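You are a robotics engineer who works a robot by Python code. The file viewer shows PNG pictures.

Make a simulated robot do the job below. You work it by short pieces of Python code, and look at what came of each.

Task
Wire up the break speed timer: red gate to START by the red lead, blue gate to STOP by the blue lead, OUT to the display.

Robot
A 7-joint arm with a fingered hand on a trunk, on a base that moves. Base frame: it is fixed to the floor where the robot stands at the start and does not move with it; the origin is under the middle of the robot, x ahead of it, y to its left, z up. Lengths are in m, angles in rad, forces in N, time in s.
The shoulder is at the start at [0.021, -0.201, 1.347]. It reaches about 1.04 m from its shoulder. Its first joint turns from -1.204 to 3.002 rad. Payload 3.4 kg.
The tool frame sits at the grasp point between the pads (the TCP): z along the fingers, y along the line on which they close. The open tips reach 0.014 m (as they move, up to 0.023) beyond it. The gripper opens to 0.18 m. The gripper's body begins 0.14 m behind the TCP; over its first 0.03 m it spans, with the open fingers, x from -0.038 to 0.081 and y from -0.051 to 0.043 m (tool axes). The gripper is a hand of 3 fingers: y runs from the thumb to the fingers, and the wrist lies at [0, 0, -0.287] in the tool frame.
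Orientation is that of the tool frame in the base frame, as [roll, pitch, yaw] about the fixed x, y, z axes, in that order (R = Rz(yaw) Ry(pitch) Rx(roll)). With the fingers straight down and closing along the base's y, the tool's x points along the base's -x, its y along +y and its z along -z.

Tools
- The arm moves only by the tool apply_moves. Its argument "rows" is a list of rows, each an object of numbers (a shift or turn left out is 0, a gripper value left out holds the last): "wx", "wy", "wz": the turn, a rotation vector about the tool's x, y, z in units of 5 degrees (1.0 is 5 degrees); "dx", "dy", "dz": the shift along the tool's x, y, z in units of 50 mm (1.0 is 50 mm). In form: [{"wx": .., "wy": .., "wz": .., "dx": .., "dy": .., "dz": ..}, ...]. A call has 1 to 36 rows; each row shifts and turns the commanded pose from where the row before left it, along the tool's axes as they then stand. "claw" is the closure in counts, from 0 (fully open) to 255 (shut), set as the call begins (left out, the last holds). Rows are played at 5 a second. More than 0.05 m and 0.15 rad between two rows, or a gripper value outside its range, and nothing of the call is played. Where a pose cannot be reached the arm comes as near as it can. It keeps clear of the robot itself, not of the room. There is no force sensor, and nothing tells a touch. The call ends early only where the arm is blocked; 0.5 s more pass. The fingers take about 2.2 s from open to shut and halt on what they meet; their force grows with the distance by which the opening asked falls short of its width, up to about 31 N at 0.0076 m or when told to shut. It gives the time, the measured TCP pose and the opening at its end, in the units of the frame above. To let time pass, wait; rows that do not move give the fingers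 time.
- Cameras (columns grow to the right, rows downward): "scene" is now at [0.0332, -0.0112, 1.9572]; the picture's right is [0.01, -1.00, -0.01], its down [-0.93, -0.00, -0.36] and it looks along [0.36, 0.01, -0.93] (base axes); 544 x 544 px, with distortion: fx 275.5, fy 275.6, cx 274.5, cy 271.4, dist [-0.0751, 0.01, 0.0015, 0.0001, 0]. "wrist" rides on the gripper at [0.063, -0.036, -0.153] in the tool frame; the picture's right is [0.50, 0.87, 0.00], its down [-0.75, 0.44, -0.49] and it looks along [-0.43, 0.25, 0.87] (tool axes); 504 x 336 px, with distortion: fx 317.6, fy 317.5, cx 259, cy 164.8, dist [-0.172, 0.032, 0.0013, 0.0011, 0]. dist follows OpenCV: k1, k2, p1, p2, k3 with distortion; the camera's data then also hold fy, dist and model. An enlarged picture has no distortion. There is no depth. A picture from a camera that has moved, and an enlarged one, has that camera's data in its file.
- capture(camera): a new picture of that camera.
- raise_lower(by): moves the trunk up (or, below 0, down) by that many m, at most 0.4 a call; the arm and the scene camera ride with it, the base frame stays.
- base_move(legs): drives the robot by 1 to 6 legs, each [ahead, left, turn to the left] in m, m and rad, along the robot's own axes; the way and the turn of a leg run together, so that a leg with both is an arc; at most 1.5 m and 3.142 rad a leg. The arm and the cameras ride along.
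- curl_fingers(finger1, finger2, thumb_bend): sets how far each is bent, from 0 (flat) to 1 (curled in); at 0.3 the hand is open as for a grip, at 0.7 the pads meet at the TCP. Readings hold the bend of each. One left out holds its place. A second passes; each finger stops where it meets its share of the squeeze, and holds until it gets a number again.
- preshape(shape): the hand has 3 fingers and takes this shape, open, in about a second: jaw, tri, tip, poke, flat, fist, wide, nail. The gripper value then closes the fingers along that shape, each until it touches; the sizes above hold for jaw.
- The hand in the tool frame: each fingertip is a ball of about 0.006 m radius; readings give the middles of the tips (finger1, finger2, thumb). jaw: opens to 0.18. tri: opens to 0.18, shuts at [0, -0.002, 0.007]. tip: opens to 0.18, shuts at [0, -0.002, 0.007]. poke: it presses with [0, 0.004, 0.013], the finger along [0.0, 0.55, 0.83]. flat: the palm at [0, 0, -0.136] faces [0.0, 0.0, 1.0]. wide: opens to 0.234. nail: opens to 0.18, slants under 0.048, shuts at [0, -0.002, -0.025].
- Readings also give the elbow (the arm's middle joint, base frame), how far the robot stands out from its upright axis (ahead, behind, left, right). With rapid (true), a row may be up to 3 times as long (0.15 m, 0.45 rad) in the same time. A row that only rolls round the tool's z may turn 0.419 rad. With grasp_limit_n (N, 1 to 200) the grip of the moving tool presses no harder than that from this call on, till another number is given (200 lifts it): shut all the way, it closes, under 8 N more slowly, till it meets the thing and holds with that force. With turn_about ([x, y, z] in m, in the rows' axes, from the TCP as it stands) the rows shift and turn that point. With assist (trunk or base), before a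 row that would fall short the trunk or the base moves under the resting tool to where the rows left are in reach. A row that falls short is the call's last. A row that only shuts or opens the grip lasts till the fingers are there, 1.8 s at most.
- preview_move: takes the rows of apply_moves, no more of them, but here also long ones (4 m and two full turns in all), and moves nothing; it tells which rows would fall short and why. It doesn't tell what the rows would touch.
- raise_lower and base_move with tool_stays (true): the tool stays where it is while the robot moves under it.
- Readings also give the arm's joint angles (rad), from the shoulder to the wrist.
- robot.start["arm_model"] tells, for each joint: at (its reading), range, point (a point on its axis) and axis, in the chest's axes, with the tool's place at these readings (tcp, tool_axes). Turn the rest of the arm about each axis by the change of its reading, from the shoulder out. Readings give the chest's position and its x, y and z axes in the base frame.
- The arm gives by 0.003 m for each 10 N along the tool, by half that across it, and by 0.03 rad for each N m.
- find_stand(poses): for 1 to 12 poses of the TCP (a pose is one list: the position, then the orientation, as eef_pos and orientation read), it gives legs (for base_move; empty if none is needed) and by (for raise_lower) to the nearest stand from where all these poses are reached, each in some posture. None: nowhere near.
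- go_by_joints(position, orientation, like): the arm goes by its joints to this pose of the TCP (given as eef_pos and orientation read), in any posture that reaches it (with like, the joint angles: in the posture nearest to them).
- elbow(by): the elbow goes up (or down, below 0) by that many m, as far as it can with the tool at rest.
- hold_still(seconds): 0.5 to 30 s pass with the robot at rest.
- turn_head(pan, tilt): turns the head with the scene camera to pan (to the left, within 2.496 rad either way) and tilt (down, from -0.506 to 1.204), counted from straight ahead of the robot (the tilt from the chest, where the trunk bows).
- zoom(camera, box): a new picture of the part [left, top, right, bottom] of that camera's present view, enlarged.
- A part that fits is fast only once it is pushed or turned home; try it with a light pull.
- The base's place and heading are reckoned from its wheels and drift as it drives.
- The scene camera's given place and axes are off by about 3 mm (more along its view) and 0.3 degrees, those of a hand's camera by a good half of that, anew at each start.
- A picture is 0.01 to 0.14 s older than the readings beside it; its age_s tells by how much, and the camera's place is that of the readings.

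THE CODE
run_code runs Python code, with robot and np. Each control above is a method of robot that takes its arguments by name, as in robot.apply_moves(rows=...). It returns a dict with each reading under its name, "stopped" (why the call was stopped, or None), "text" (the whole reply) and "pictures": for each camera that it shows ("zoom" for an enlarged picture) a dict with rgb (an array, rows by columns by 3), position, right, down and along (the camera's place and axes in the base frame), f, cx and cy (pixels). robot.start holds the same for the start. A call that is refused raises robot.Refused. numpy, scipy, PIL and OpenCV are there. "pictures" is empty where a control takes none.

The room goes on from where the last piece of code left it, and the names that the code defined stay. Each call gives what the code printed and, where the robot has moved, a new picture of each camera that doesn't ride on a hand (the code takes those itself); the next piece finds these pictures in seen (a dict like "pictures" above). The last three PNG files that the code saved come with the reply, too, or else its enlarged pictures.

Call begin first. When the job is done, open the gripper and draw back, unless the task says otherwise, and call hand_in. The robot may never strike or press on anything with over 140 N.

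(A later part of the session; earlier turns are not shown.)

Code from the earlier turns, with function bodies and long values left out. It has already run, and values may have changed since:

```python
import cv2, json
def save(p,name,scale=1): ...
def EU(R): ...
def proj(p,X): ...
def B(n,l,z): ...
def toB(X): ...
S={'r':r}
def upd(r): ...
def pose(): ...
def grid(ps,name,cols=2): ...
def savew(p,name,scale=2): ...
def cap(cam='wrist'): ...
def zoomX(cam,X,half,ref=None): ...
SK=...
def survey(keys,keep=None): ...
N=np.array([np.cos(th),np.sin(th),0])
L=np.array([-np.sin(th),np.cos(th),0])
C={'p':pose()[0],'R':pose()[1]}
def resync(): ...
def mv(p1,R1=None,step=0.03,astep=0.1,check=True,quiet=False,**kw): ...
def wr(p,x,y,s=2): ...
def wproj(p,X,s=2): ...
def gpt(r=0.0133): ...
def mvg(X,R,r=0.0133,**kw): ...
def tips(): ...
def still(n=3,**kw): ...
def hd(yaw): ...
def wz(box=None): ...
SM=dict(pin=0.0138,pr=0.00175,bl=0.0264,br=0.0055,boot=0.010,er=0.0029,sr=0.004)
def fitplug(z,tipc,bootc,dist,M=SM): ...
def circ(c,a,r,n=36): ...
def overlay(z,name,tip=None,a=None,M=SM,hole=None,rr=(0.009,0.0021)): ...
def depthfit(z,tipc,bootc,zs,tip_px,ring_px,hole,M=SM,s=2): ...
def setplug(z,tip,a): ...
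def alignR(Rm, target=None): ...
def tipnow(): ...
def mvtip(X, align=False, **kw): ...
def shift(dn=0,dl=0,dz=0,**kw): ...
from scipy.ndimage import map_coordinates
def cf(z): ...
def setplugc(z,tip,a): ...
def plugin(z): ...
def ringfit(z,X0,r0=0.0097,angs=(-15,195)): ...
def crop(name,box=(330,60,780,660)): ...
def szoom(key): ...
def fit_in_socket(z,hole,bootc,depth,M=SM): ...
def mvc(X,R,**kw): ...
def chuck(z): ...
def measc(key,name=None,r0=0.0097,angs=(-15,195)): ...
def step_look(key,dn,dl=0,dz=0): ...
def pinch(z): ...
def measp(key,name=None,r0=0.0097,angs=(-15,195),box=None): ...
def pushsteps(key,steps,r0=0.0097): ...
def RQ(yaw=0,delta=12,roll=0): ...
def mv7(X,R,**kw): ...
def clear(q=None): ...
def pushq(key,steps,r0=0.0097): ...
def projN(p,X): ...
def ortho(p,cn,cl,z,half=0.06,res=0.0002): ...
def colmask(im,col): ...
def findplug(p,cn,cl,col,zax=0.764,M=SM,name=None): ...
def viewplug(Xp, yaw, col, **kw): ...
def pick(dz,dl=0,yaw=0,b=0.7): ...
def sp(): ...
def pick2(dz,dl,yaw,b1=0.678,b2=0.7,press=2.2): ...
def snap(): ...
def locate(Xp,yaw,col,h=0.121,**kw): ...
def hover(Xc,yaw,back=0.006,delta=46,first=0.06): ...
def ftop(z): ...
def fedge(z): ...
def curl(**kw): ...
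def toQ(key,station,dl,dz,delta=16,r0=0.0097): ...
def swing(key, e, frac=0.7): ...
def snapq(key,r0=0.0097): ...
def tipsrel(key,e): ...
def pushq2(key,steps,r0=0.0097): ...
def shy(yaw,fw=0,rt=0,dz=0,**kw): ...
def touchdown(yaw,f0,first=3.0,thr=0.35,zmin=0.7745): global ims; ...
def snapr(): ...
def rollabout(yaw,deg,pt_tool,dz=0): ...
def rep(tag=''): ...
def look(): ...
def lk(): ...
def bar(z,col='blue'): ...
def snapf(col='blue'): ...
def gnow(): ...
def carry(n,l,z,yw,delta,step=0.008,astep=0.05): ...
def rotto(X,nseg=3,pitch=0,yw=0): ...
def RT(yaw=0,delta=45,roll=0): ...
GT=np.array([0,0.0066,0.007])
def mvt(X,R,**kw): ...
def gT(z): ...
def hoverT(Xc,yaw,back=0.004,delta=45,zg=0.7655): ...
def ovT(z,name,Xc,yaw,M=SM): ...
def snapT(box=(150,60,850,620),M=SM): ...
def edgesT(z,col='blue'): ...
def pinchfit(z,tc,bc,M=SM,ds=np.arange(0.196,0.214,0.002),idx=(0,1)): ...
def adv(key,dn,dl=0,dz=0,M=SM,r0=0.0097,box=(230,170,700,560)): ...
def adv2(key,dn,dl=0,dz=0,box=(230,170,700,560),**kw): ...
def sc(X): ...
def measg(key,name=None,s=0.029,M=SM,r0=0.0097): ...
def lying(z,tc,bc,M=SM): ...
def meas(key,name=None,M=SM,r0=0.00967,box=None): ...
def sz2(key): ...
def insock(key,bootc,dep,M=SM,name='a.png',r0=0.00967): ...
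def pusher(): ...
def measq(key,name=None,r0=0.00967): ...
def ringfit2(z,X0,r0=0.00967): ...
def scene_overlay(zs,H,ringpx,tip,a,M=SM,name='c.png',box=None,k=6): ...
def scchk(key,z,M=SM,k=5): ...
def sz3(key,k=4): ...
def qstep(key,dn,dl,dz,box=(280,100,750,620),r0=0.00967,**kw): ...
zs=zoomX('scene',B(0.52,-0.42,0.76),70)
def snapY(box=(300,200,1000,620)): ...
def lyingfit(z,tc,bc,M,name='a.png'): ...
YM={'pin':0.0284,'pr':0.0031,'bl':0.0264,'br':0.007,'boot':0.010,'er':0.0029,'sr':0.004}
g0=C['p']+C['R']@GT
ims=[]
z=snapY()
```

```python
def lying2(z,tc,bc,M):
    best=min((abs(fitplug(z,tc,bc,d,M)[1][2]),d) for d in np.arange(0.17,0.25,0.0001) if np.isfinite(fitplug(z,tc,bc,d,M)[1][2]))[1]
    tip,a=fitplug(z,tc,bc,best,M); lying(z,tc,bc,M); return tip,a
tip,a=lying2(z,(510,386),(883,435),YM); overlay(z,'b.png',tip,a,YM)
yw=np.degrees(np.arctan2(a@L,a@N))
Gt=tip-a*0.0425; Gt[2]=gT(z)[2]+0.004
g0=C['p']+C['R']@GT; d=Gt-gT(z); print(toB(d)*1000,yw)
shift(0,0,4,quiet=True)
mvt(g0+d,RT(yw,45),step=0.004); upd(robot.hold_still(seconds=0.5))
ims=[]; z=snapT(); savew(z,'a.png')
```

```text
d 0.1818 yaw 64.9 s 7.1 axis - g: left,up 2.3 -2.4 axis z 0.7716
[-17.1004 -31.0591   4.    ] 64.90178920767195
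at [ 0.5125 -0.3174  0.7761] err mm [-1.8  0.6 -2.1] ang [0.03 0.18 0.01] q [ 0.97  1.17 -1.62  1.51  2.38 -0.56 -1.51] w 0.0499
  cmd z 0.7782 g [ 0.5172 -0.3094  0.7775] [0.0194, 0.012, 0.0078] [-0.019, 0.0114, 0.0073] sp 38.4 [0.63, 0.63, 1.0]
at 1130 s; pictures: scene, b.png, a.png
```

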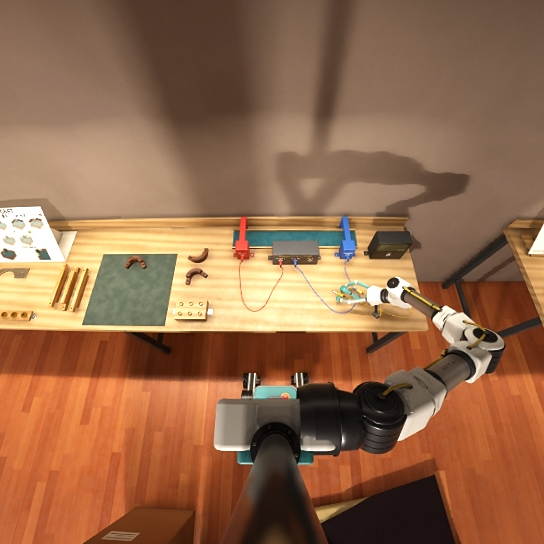

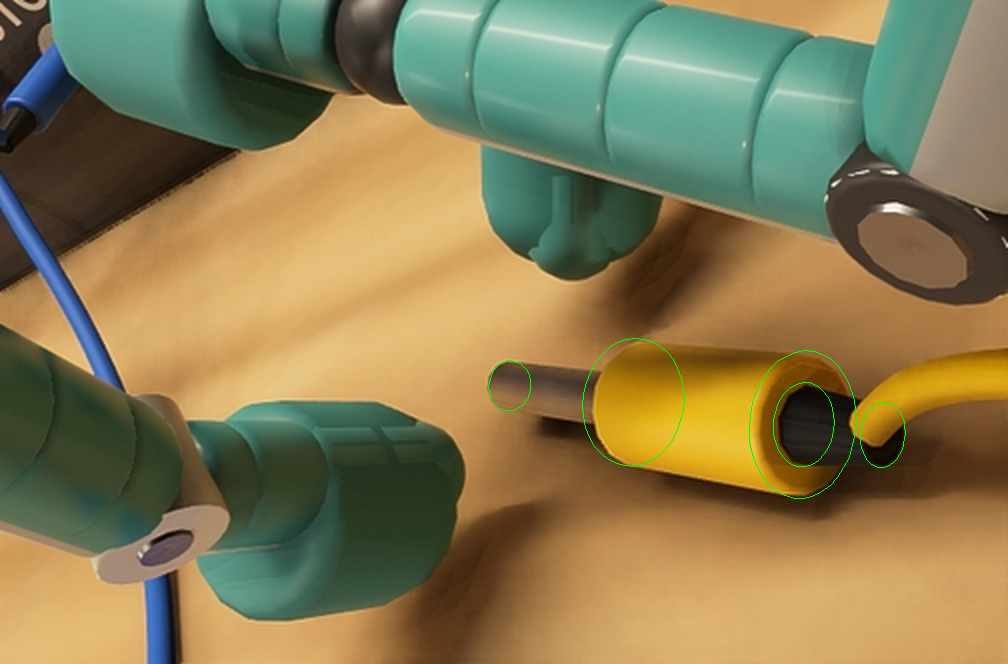

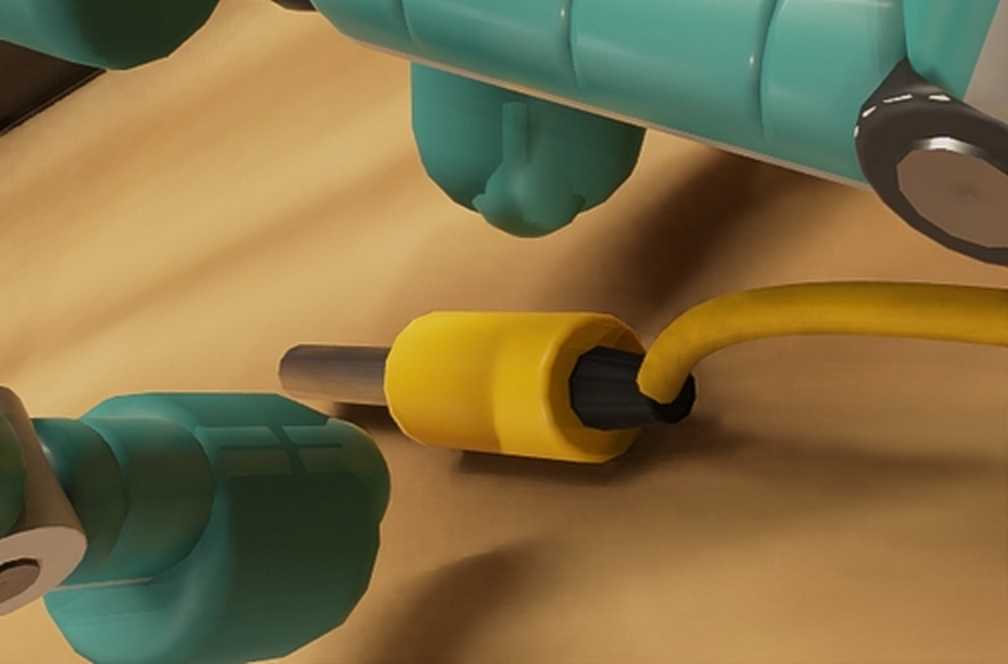

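```python
YM={'pin':0.030,'pr':0.0032,'bl':0.0264,'br':0.007,'boot':0.010,'er':0.0029,'sr':0.004}
tip,a=lying2(z,(305,372),(670,391),YM); overlay(z,'a.png',tip,a,YM)
```

```text
d 0.2203 yaw 65.0 s 47.9 axis - g: left,up -2.2 -9.5 axis z 0.768
at 1130 s; pictures: a.png
```

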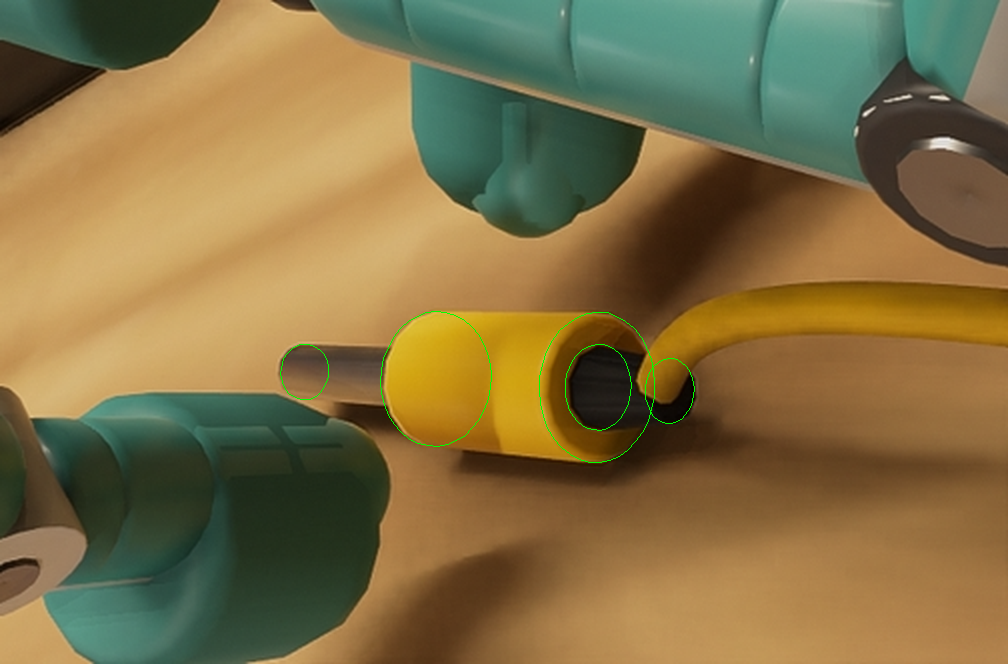

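```python
ims=[]
shy(65,3.4,2.2,-7.0,step=0.002); upd(robot.hold_still(seconds=0.5)); curl(finger1=0.648,finger2=0.648); z=snapT(); savew(z,'a.png')
```

```text
at [ 0.5154 -0.3166  0.7687] err mm [-2.4 -0.7 -2.5] ang [0.03 0.18 0.01] q [ 0.99  1.14 -1.66  1.48  2.41 -0.55 -1.54] w 0.0499
  cmd z 0.7712 g [ 0.5199 -0.3075  0.7713] [0.0181, 0.0101, 0.008] [-0.0169, 0.0104, 0.007] sp 35.0 [0.64, 0.64, 1.0]
at 1132 s; pictures: scene, a.png
```

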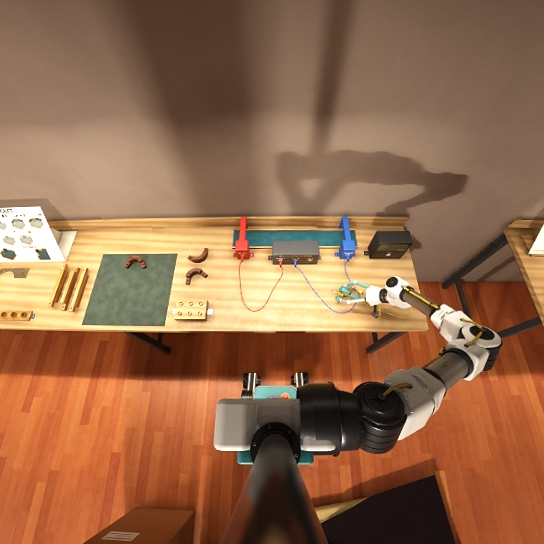

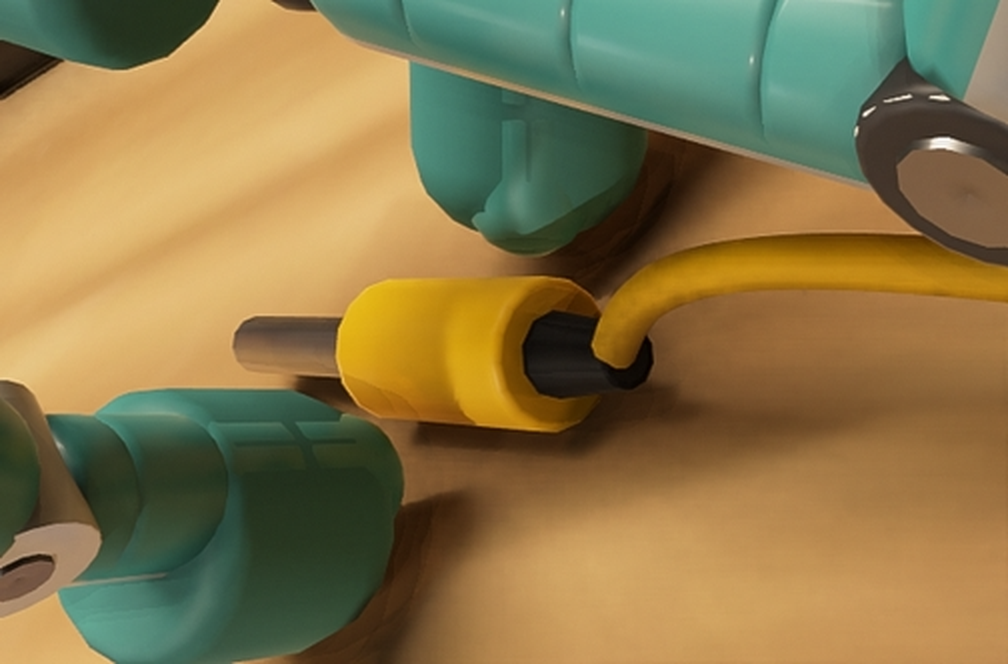

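```python
tip,a=lying2(z,(260,344),(627,357),YM); overlay(z,'a.png',tip,a,YM)
```

```text
d 0.2129 yaw 64.8 s 44.1 axis - g: left,up 0.4 -1.0 axis z 0.7703
at 1132 s; pictures: a.png
```

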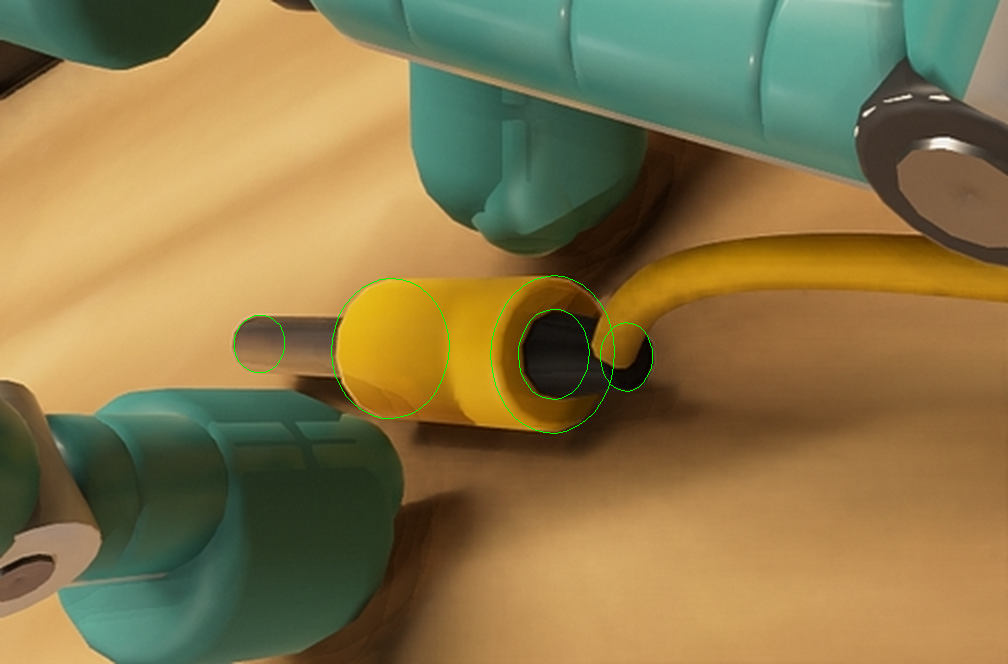

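```python
ims=[]
for v in (0.662,0.672,0.683):
    curl(finger1=v,finger2=v); z=snapT()
ims=ims[-1:]
shift(0,0,4,step=0.001,grasp_limit_n=13); curl(finger1=0.683,finger2=0.683); z=snapT()
shift(0,0,8,step=0.002); z=snapT()
upd(robot.hold_still(seconds=1.5)); z=snapT()
grid(ims,'a.png',2)
```

```text
cmd z 0.7712 g [ 0.5199 -0.3075  0.7713] [0.0144, 0.0083, 0.0076] [-0.0149, 0.0075, 0.007] sp 29.3 [0.66, 0.66, 1.0]
  cmd z 0.7712 g [ 0.5199 -0.3075  0.7716] [0.0108, 0.0073, 0.0075] [-0.0117, 0.0072, 0.0086] sp 22.5 [0.67, 0.67, 1.0]
  cmd z 0.7712 g [ 0.5199 -0.3075  0.7718] [0.0124, 0.005, 0.008] [-0.012, 0.0059, 0.0081] sp 24.4 [0.67, 0.67, 1.0]
at [ 0.5153 -0.3146  0.7727] err mm [-2.5  1.2 -2.5] ang [0.11 0.2  0.07] q [ 1.    1.15 -1.66  1.5   2.4  -0.55 -1.52] w 0.052
  cmd z 0.7752 g [ 0.5203 -0.3068  0.7737] [0.0114, 0.0055, 0.0084] [-0.0112, 0.0054, 0.0083] sp 22.6 [0.67, 0.67, 1.0]
at [ 0.515  -0.3146  0.782 ] err mm [-2.7  1.2 -1.2] ang [0.11 0.2  0.07] q [ 1.01  1.17 -1.67  1.52  2.38 -0.55 -1.5 ] w 0.0521
  cmd z 0.7832 g [ 0.5208 -0.3072  0.7844] [0.0114, 0.0055, 0.0084] [-0.0112, 0.0054, 0.0083] sp 22.6 [0.67, 0.67, 1.0]
  cmd z 0.7832 g [ 0.5208 -0.3078  0.7841] [0.0114, 0.0055, 0.0084] [-0.0112, 0.0054, 0.0083] sp 22.6 [0.67, 0.67, 1.0]
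at 1140 s; pictures: scene, a.png
```

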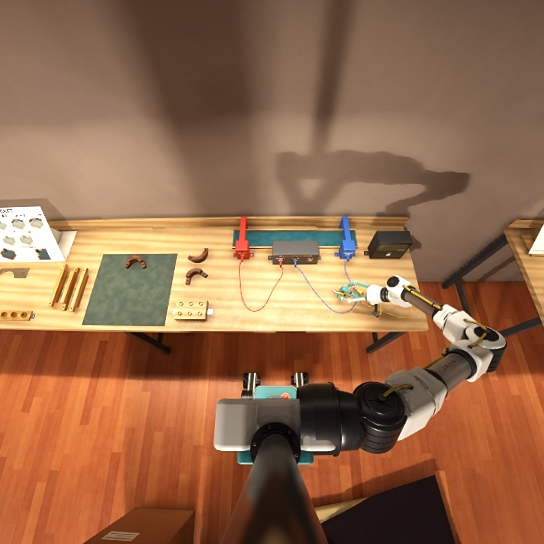

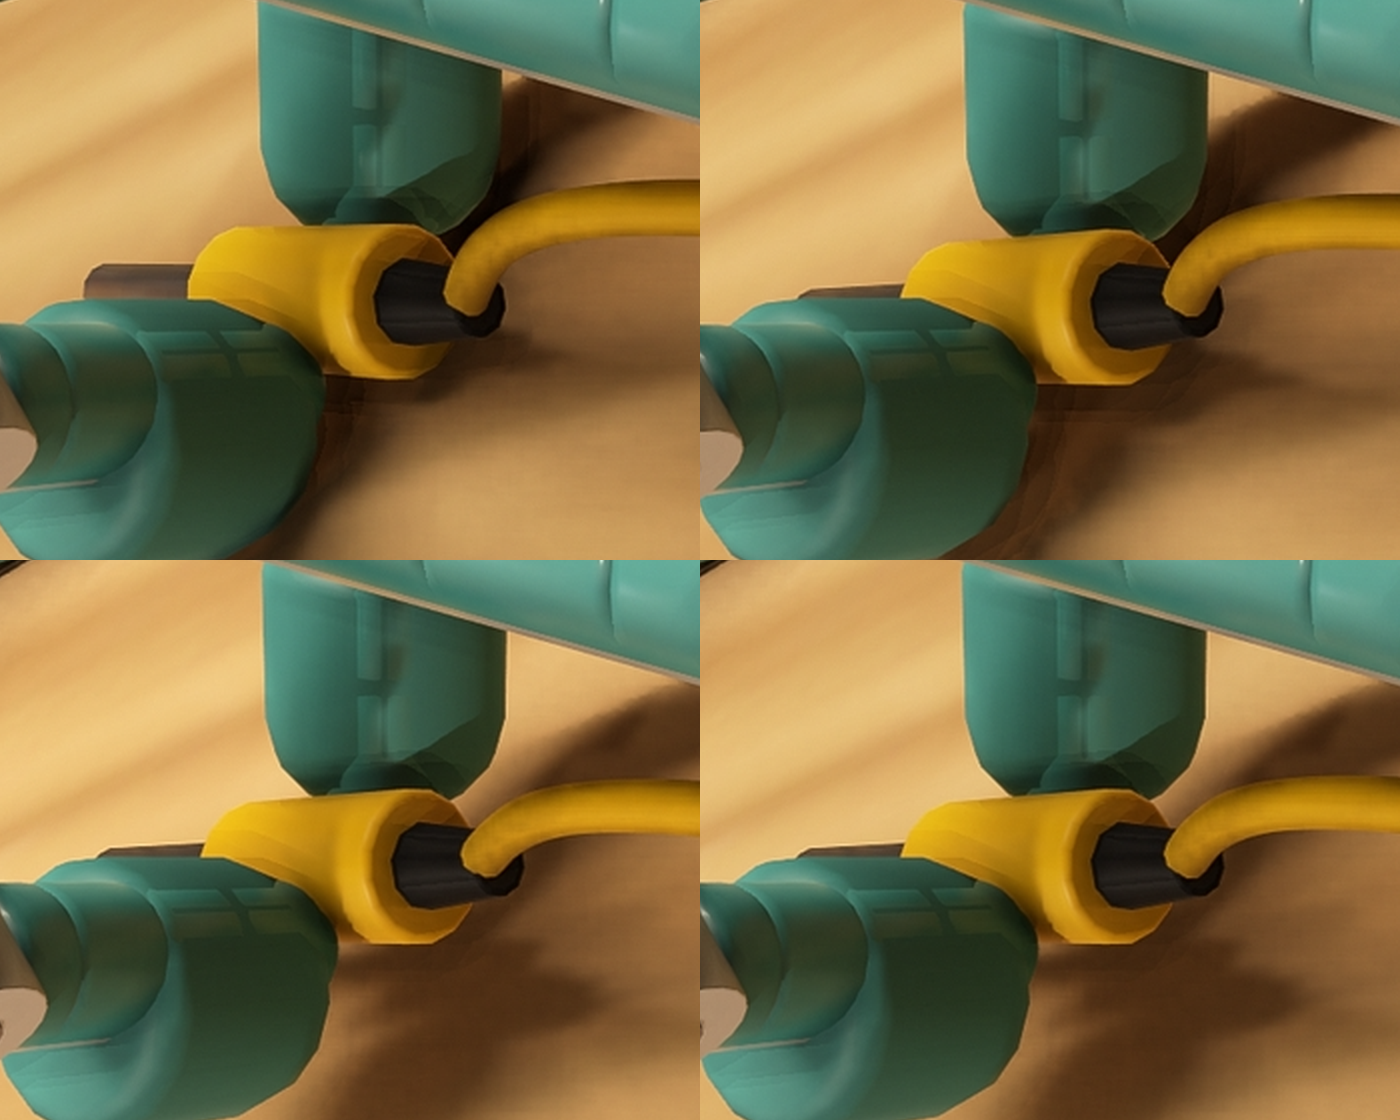

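```python
ims=[]
g0=C['p']+C['R']@GT
g1=SK['OUT']+B(-0.075,0,0.002)
for i,yw in enumerate((44,22,0)):
    t=(i+1)/3
    mvt(g0+(g1-g0)*t,RT(yw,45),step=0.008,astep=0.05); z=snapT(); print(clear())
upd(robot.hold_still(seconds=0.5)); z=snapT(); savew(z,'b.png')
grid(ims,'a.png',2)
zs=zoomX('scene',SK['OUT']-N*0.045,26); save(zs,'c.png')
```

```text
at [ 0.542  -0.2677  0.7911] err mm [-1.   0.4 -0.5] ang [ 0.01  0.15 -0.24] q [ 1.55  1.   -2.47  1.81  2.33  0.17 -0.93] w 0.0521
  cmd z 0.7916 g [ 0.5485 -0.2635  0.7919] [0.0114, 0.0055, 0.0084] [-0.0112, 0.0054, 0.0083] sp 22.6 [0.67, 0.67, 1.0]
{'block': array([ 0.392, -0.349,  1.032]), 'ax6': array([ 0.  , -0.83, -0.56]), 'wrist': array([ 0.393, -0.404,  0.995]), 'fore': array([ 0.307, -0.476,  1.219]), 'elbow': array([ 0.246, -0.513,  1.314])}
Traceback (most recent call last):
  File "code291", line 6, in <module>
    mvt(g0+(g1-g0)*t,RT(yw,45),step=0.008,astep=0.05); z=snapT(); print(clear())
    ~~~^^^^^^^^^^^^^^^^^^^^^^^^^^^^^^^^^^^^^^^^^^^^^^
  File "code160", line 2, in mvt
    def mvt(X,R,**kw): return mv(np.array(X)-R@GT,R,**kw)
                              ~~^^^^^^^^^^^^^^^^^^^^^^^^^
  File "code16", line 12, in mv
    if not t.startswith('every row is in reach'): raise RuntimeError(t)
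                                                  ^^^^^^^^^^^^^^^^^^^^^
RuntimeError: would fall short: row 3 (row 3: joint 3, 5 at its end (1 is at the shoulder); short by 0.008 m and 0.052 rad; another posture of the arm reaches the last pose; with assist the robot looks for a place from which the rows are in reach)
fingertips at the last pose, as now bent (base frame): [[0.596, 0.117, 0.796], [0.614, 0.104, 0.797], [0.606, 0.111, 0.863]]
at 1143 s; pictures: scene, 2749_zoom.png
```

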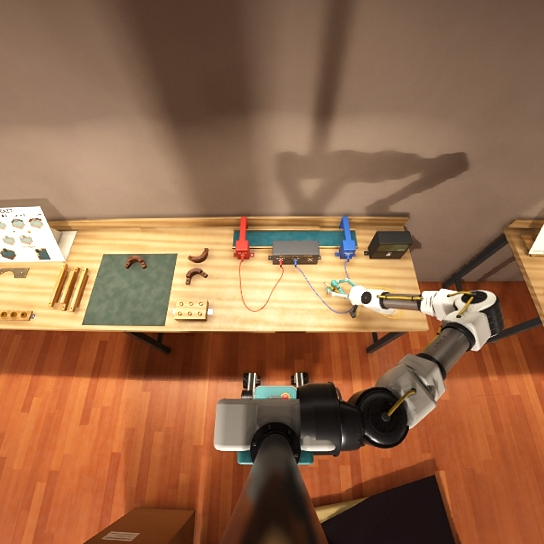

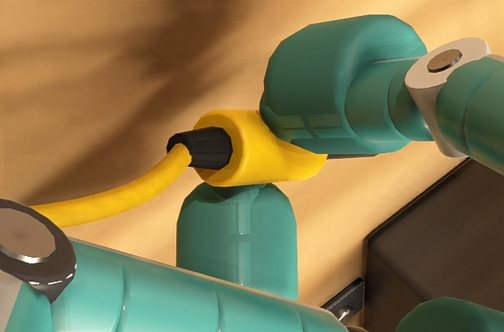

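```python
ims=[]
gc=C['p']+C['R']@GT
mvt(gc+B(-0.01,-0.02,0),RT(64,45),step=0.008,astep=0.05); z=snapT(); print(clear())
upd(robot.elbow(by=-0.12)); print(S['r']['joint angles'],clear(),(toB(pose()[0]-C['p'])*1000).round(1)); z=snapT()
grid(ims,'a.png',2)
```

```text
at [ 0.5334 -0.2909  0.7903] err mm [-2.3 -0.9 -1.3] ang [ 0.24  0.2  -0.18] q [ 1.    1.14 -1.63  1.57  2.25 -0.51 -1.34] w 0.0522
  cmd z 0.7916 g [ 0.5381 -0.2814  0.7908] [0.0114, 0.0055, 0.0084] [-0.0112, 0.0054, 0.0083] sp 22.6 [0.67, 0.67, 1.0]
{'block': array([ 0.449, -0.42 ,  1.042]), 'ax6': array([-0.1 , -0.72, -0.69]), 'wrist': array([ 0.443, -0.467,  0.996]), 'fore': array([ 0.273, -0.52 ,  1.173]), 'elbow': array([ 0.179, -0.538,  1.242])}
[0.23, 0.958, -0.538, 1.611, 1.642, -0.887, -1.086] {'block': array([ 0.434, -0.416,  1.038]), 'ax6': array([ 0.14, -0.77, -0.62]), 'wrist': array([ 0.443, -0.467,  0.997]), 'fore': array([ 0.21 , -0.495,  1.085]), 'elbow': array([ 0.1  , -0.506,  1.125])} [-1.2  0.3 -1.9]
  cmd z 0.7916 g [ 0.5378 -0.2826  0.7906] [0.0114, 0.0055, 0.0084] [-0.0112, 0.0054, 0.0083] sp 22.6 [0.68, 0.67, 1.0]
at 1147 s; pictures: scene, a.png
```

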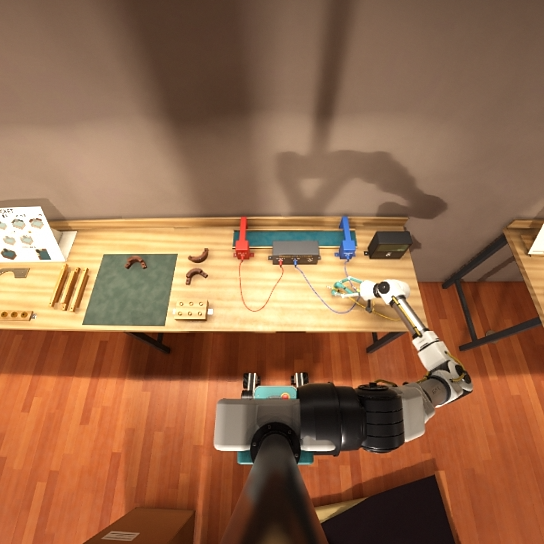

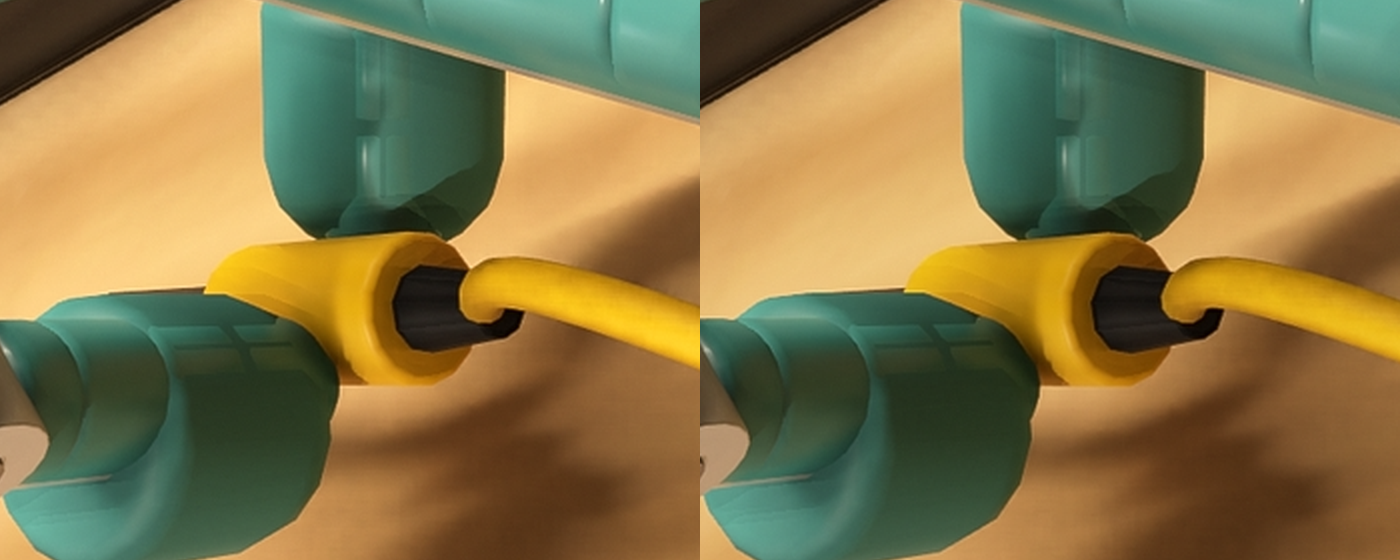

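```python
ims=[]
resync(); 
g0=C['p']+C['R']@GT
g1=SK['OUT']+B(-0.075,0,0.002)
for i,yw in enumerate((44,22,0)):
    t=(i+1)/3
    mvt(g0+(g1-g0)*t,RT(yw,45),step=0.008,astep=0.05); z=snapT(); print(clear())
upd(robot.hold_still(seconds=0.5)); z=snapT(); savew(z,'b.png')
grid(ims,'a.png',2)
zs=zoomX('scene',SK['OUT']-N*0.045,26); save(zs,'c.png')
```

```text
at [ 0.5535 -0.2513  0.7954] err mm [-0.7 -0.6 -0.5] ang [-0.07  0.16  0.05] q [ 0.08  0.91 -0.55  1.84  1.05 -0.65 -0.35] w 0.0522
  cmd z 0.7959 g [ 0.5609 -0.2441  0.797 ] [0.0114, 0.0055, 0.0084] [-0.0112, 0.0054, 0.0083] sp 22.6 [0.68, 0.67, 1.0]
{'block': array([ 0.374, -0.331,  1.019]), 'ax6': array([ 0.48, -0.85, -0.24]), 'wrist': array([ 0.405, -0.387,  1.004]), 'fore': array([ 0.171, -0.456,  1.06 ]), 'elbow': array([ 0.067, -0.493,  1.101])}
at [ 0.573  -0.2098  0.8027] err mm [-1.6  0.7  0.6] ang [-0.4   0.07  0.27] q [-0.04  0.55 -0.42  1.91  0.34 -0.85  0.18] w 0.0522
  cmd z 0.8021 g [ 0.582  -0.2082  0.8039] [0.0097, 0.0049, 0.0084] [-0.0112, 0.0054, 0.0083] sp 20.9 [0.68, 0.67, 1.0]
{'block': array([ 0.351, -0.223,  0.999]), 'ax6': array([ 0.49, -0.86,  0.14]), 'wrist': array([ 0.384, -0.28 ,  1.009]), 'fore': array([ 0.142, -0.344,  0.988]), 'elbow': array([ 0.035, -0.388,  1.011])}
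at [ 0.5942 -0.1689  0.8077] err mm [-2.2  1.  -0.6] ang [-0.11 -0.07  0.39] q [-0.02  0.16 -0.39  1.82 -0.2  -1.02  0.48] w 0.0521
  cmd z 0.8083 g [ 0.6051 -0.1696  0.809 ] [0.0097, 0.0049, 0.0084] [-0.0112, 0.0054, 0.0083] sp 20.9 [0.68, 0.67, 1.0]
{'block': array([ 0.368, -0.105,  0.992]), 'ax6': array([ 0.34, -0.88,  0.34]), 'wrist': array([ 0.39 , -0.163,  1.014]), 'fore': array([ 0.15 , -0.203,  0.954]), 'elbow': array([ 0.041, -0.247,  0.967])}
  cmd z 0.8083 g [ 0.6052 -0.1695  0.809 ] [0.0097, 0.0049, 0.0084] [-0.0112, 0.0054, 0.0083] sp 20.9 [0.68, 0.67, 1.0]
at 1155 s; pictures: scene, b.png, a.png, c.png
```

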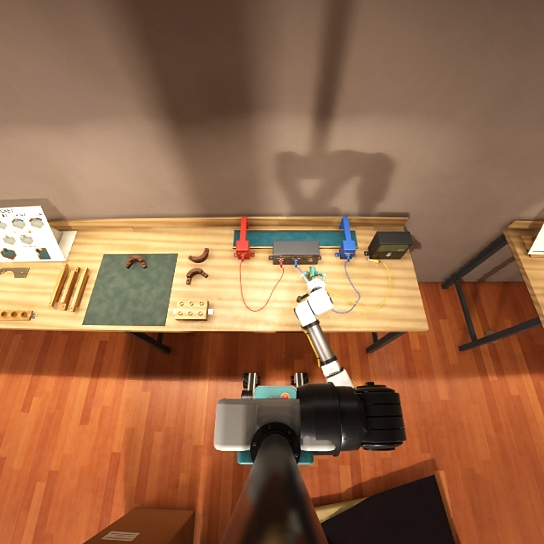

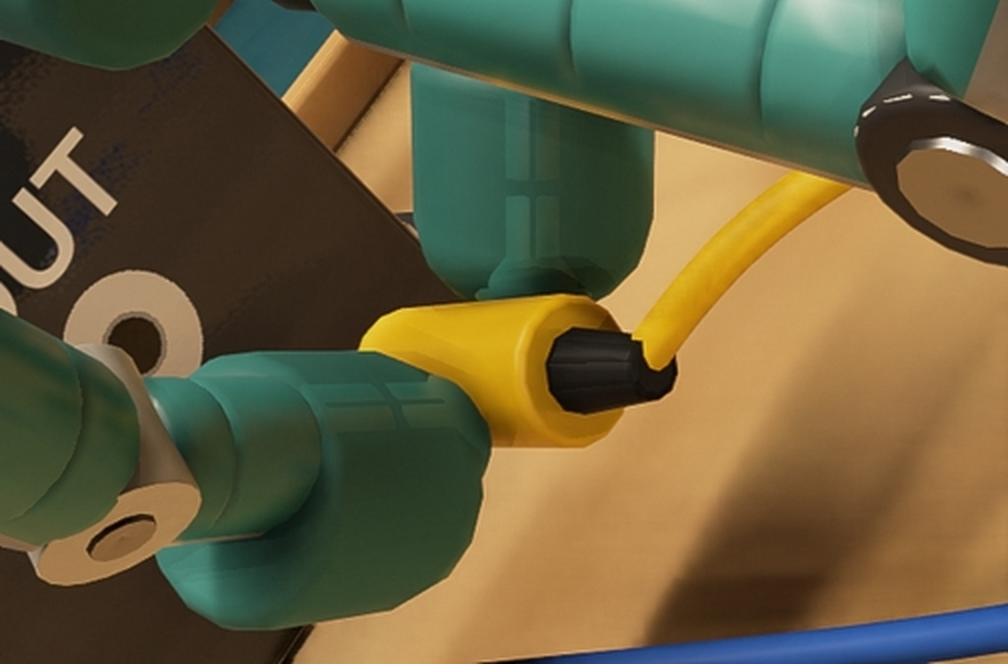

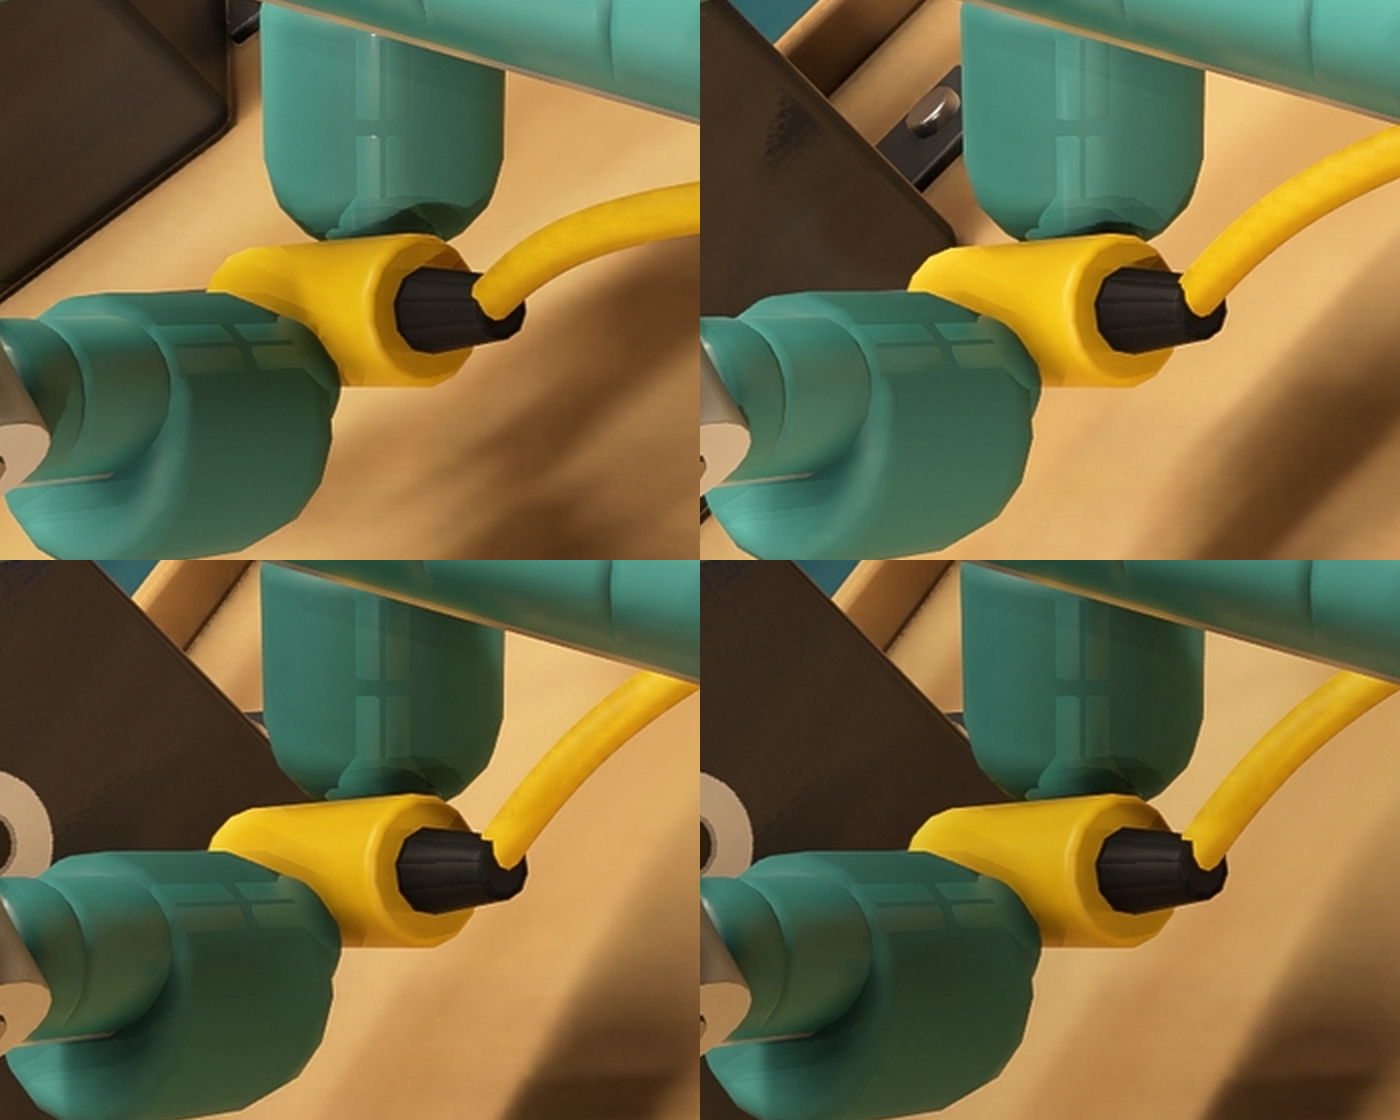

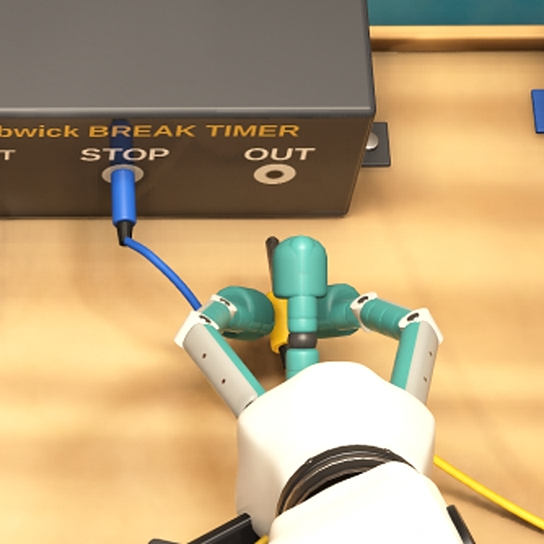

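```python
zs2=zoomX('scene',B(0.58,-0.45,0.76),55); save(zs2,'c.png')
```

```text
at 1155 s; pictures: c.png
```

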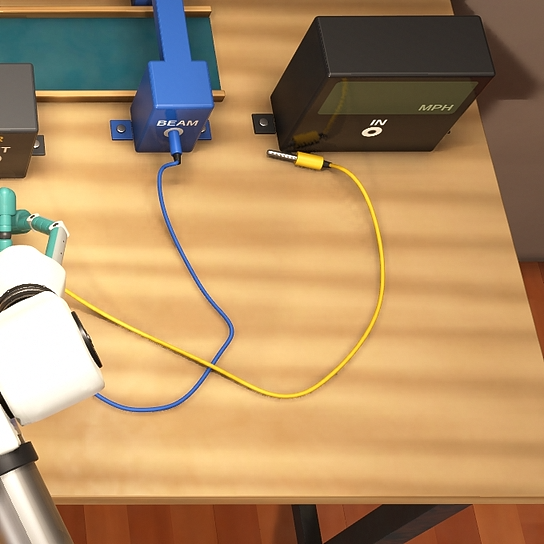

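```python
H,rad,n=ringfit2(z,SK['OUT']); print(toB(H),n)
tc,bc=(279,383),(652,372)
pinchfit(z,tc,bc,YM,ds=np.arange(0.211,0.221,0.002))
tip,a=fitplug(z,tc,bc,0.216,YM); overlay(z,'a.png',tip,a,YM,hole=H,rr=(0.00967,0.0036))
zs=zoomX('scene',SK['OUT']-N*0.04,22)
def ringpx(zs,key,r_in=0.0087,r_out=0.0107):
    u,v=proj(zs,SK[key]); gb=cv2.GaussianBlur(zs['rgb'][...,0].astype(np.float32),(0,0),0.8)
    ci=np.array([proj(zs,x) for x in circ(SK[key],N,r_in)])-[u,v]; co=np.array([proj(zs,x) for x in circ(SK[key],N,r_out)])-[u,v]
    best=None
    for du in np.arange(-8,30,0.25):
        for dv in np.arange(-16,12,0.25):
            c=np.array([u+du,v+dv]); a_=map_coordinates(gb,(ci+c)[:,::-1].T,order=1)-map_coordinates(gb,(co+c)[:,::-1].T,order=1)
            s=np.clip(a_,0,90).mean()
            if best is None or s>best[0]: best=(s,c)
    return best[1]+0.5
c=ringpx(zs,'OUT'); print(c,proj(zs,SK['OUT']))
bxs=(int(c[0])-40,int(c[1])-20,int(c[0])+60,int(c[1])+240)
grid([scene_overlay(zs,H,c,*fitplug(z,tc,bc,d,YM),M=YM,box=bxs,k=4) for d in (0.213,0.216,0.219)],'c.png',3)
```

```text
[ 0.6809 -0.1689  0.8063] 45
0.211 tip [ 0.6464 -0.166   0.8045] yaw,pitch [ 2.3 -2. ] s 41.5 axis-pinch left,up 2.6 -1.0
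0.213 tip [ 0.6482 -0.1666  0.8037] yaw,pitch [ 2.6 -1.7] s 43.2 axis-pinch left,up 1.8 -2.0
0.215 tip [ 0.6499 -0.1671  0.8029] yaw,pitch [ 2.9 -1.3] s 45.0 axis-pinch left,up 1.0 -3.1
0.217 tip [ 0.6516 -0.1676  0.8021] yaw,pitch [ 3.2 -0.9] s 46.7 axis-pinch left,up 0.1 -4.1
0.219 tip [ 0.6534 -0.1682  0.8013] yaw,pitch [ 3.5 -0.6] s 48.3 axis-pinch left,up -0.8 -5.2
0.221 tip [ 0.6551 -0.1687  0.8005] yaw,pitch [ 3.8 -0.2] s 50.0 axis-pinch left,up -1.7 -6.3
[276.7388 168.2339] [261.7388 175.9839]
at 1155 s; pictures: a.png, c.png
```

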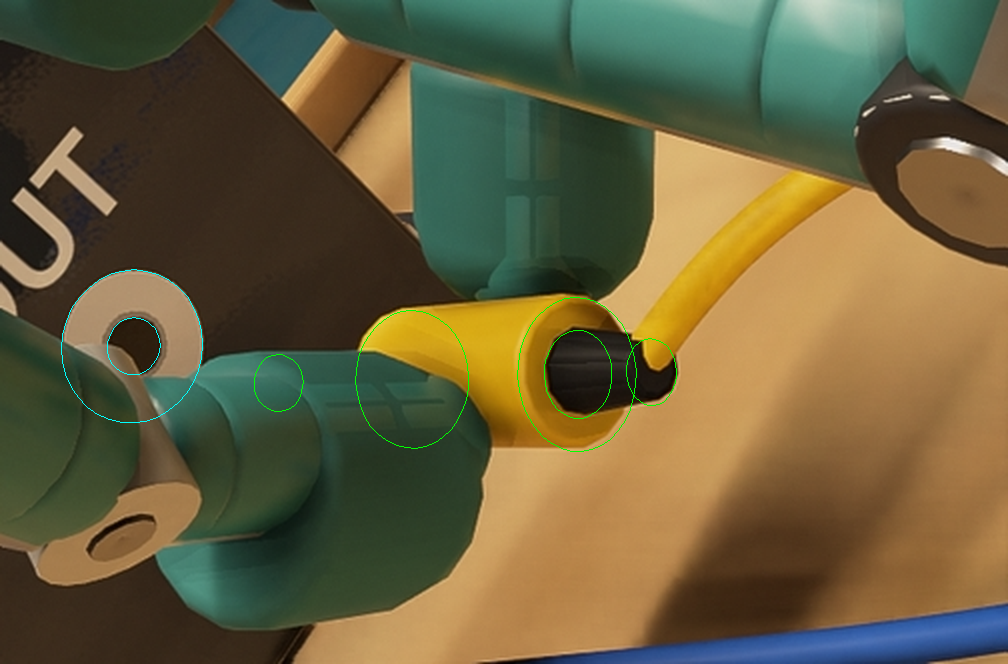

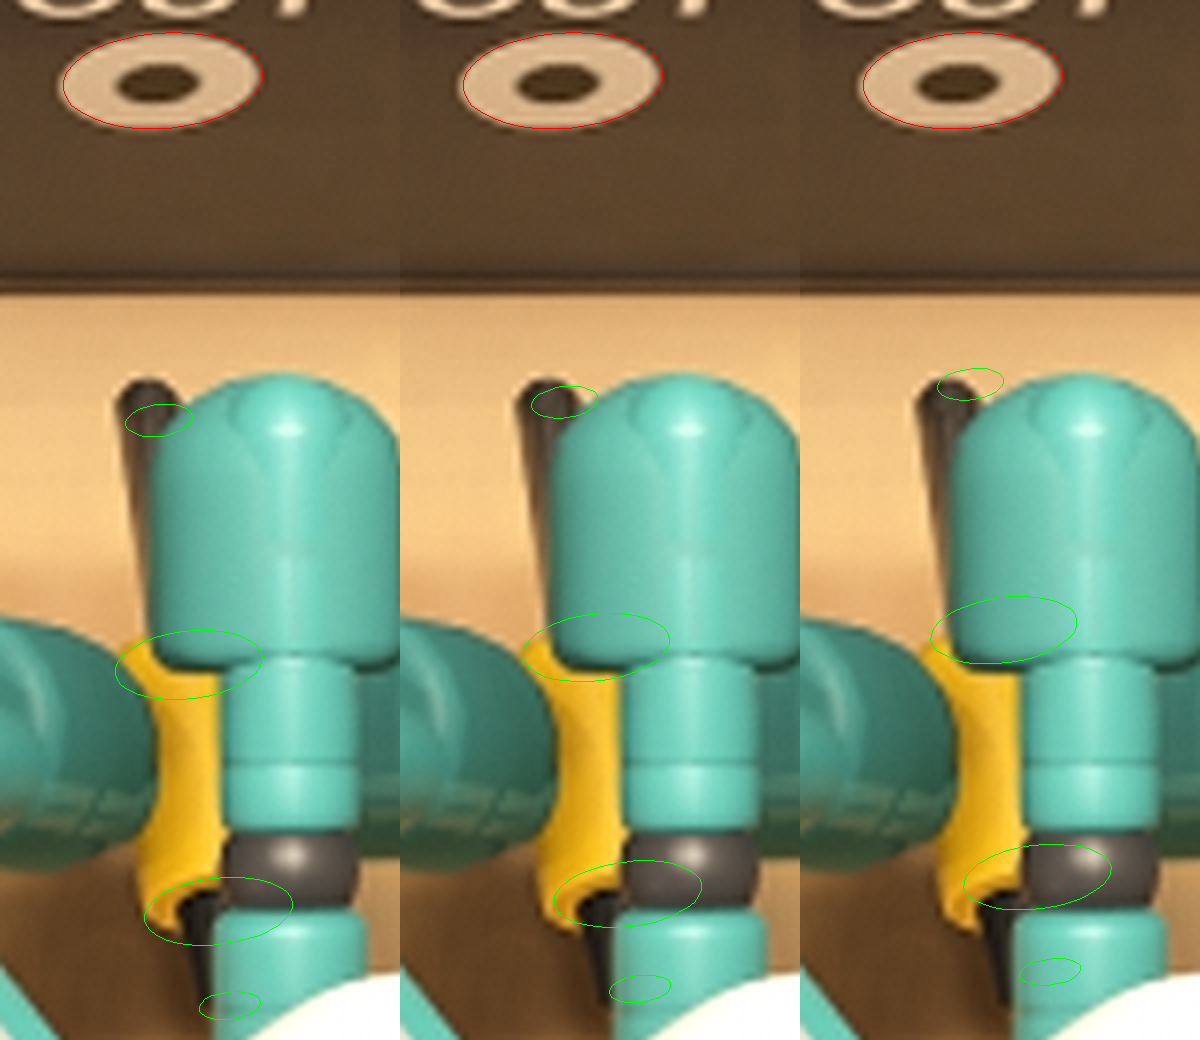

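```python
tip,a=fitplug(z,(279,382),(652,370),0.2137,YM); setplugc(z,tip,a)
rotto(H-N*0.009+(tipnow()-tip),nseg=2); upd(robot.hold_still(seconds=0.5))
def scchk(key,z,M=SM,k=4):
    zs=zoomX('scene',SK[key]-N*0.04,22); c=ringpx(zs,key); tip,a=plugin(z)
    return scene_overlay(zs,z['H'],c,tip,a,M,box=(int(c[0])-50,int(c[1])-20,int(c[0])+62,int(c[1])+200),k=k)
e,z=meas('OUT','a.png',YM); grid([scchk('OUT',z,YM)],'c.png',1)
```

```text
tip [ 0.6488 -0.1668  0.8035] yaw,pitch [ 2.72 -1.56] tool [0.0018 0.0356 0.0416] [0.0407 0.6862 0.7263]
at [ 0.6168 -0.1673  0.8083] err mm [-2.6  2.  -1.3] ang [0.09 0.29 0.18] q [ 0.02  0.11 -0.38  1.74 -0.27 -0.99  0.53] w 0.0521
hole - tip (n,l,z) mm [10.85 -1.14  0.89] 41 plug yaw,pitch [-0.42 -0.25] [[0.0097, 0.0049, 0.0084], [-0.0112, 0.0054, 0.0083]]
at 1157 s; pictures: scene, a.png, c.png
```

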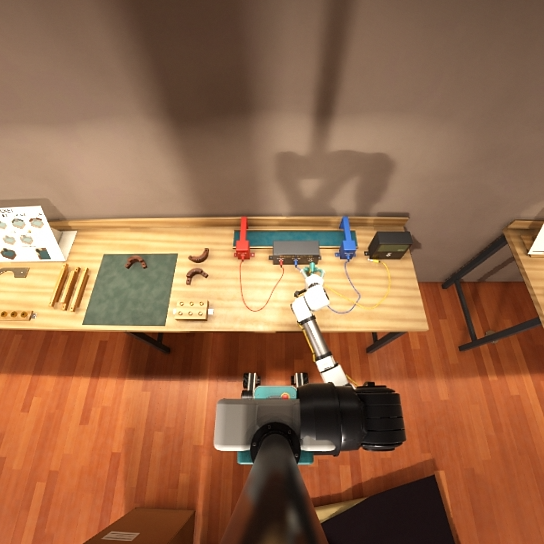

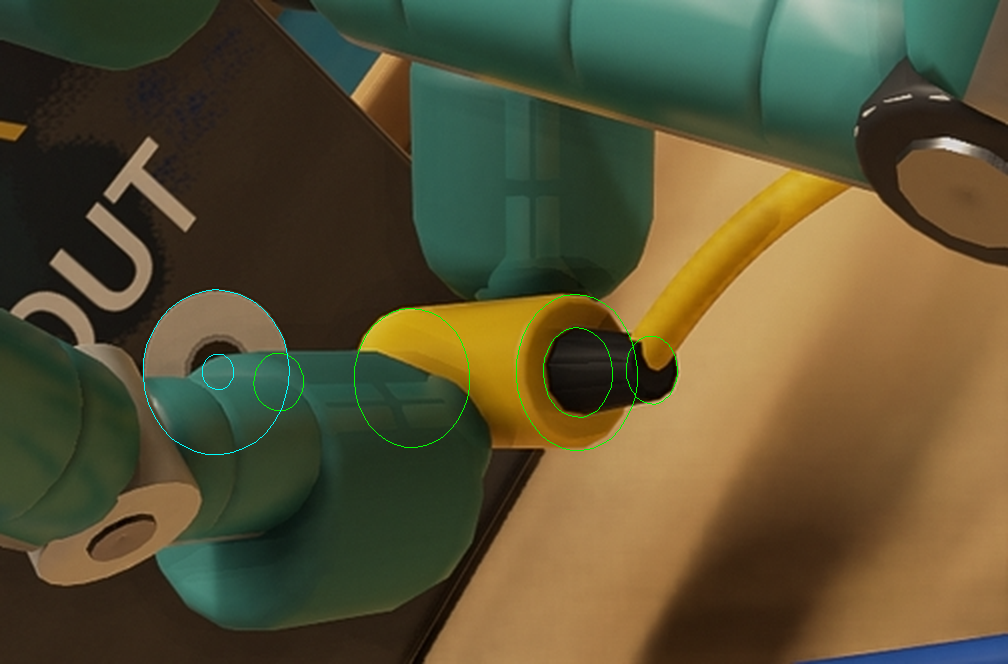

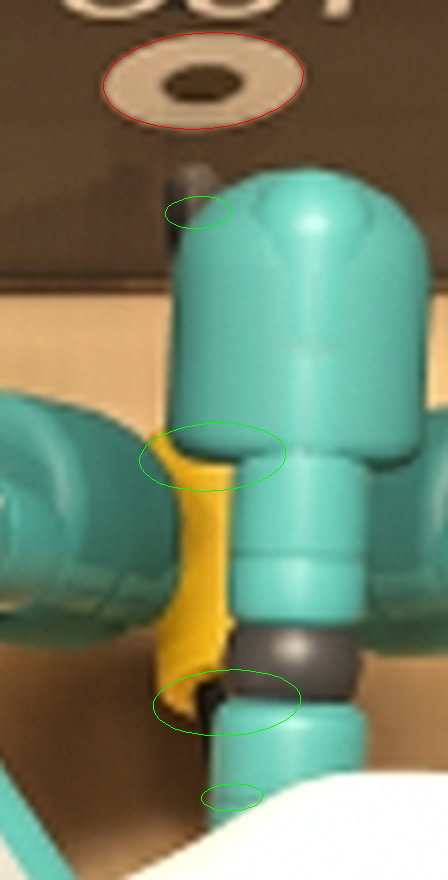

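```python
SCO=c-np.array(proj(zs,SK['OUT']))
ims=[]; o=[]; bt=(150,200,750,540)
e=adv('OUT',4,e[1],e[2]+0.2,M=YM,box=bt); o.append(sz3('OUT'))
e=adv('OUT',3,e[1],e[2]+0.2,M=YM,box=bt); o.append(sz3('OUT'))
e=adv('OUT',2,np.clip(e[1],-.7,.7),np.clip(e[2]+0.2,-.7,.7),M=YM,box=bt); o.append(sz3('OUT'))
grid(ims,'a.png',3); grid(o,'b.png',3)
```

```text
hole - tip (n,l,z) mm [4.71 1.94 0.44] 33 plug yaw,pitch [-0.38 -0.31] [[0.0097, 0.0049, 0.0084], [-0.0112, 0.0054, 0.0083]]
    lag [-1.8  0.6 -0.9]
hole - tip (n,l,z) mm [ 1.91  0.25 -0.41] 36 plug yaw,pitch [-0.44 -0.29] [[0.0097, 0.0049, 0.0084], [-0.0112, 0.0054, 0.0083]]
    lag [-0.5  1.  -1. ]
hole - tip (n,l,z) mm [-0.52  0.64 -0.02] 35 plug yaw,pitch [-0.31 -0.23] [[0.0097, 0.0049, 0.0084], [-0.0112, 0.0054, 0.0083]]
    lag [-1.4 -0.9 -1.4]
at 1159 s; pictures: scene, a.png, b.png
```

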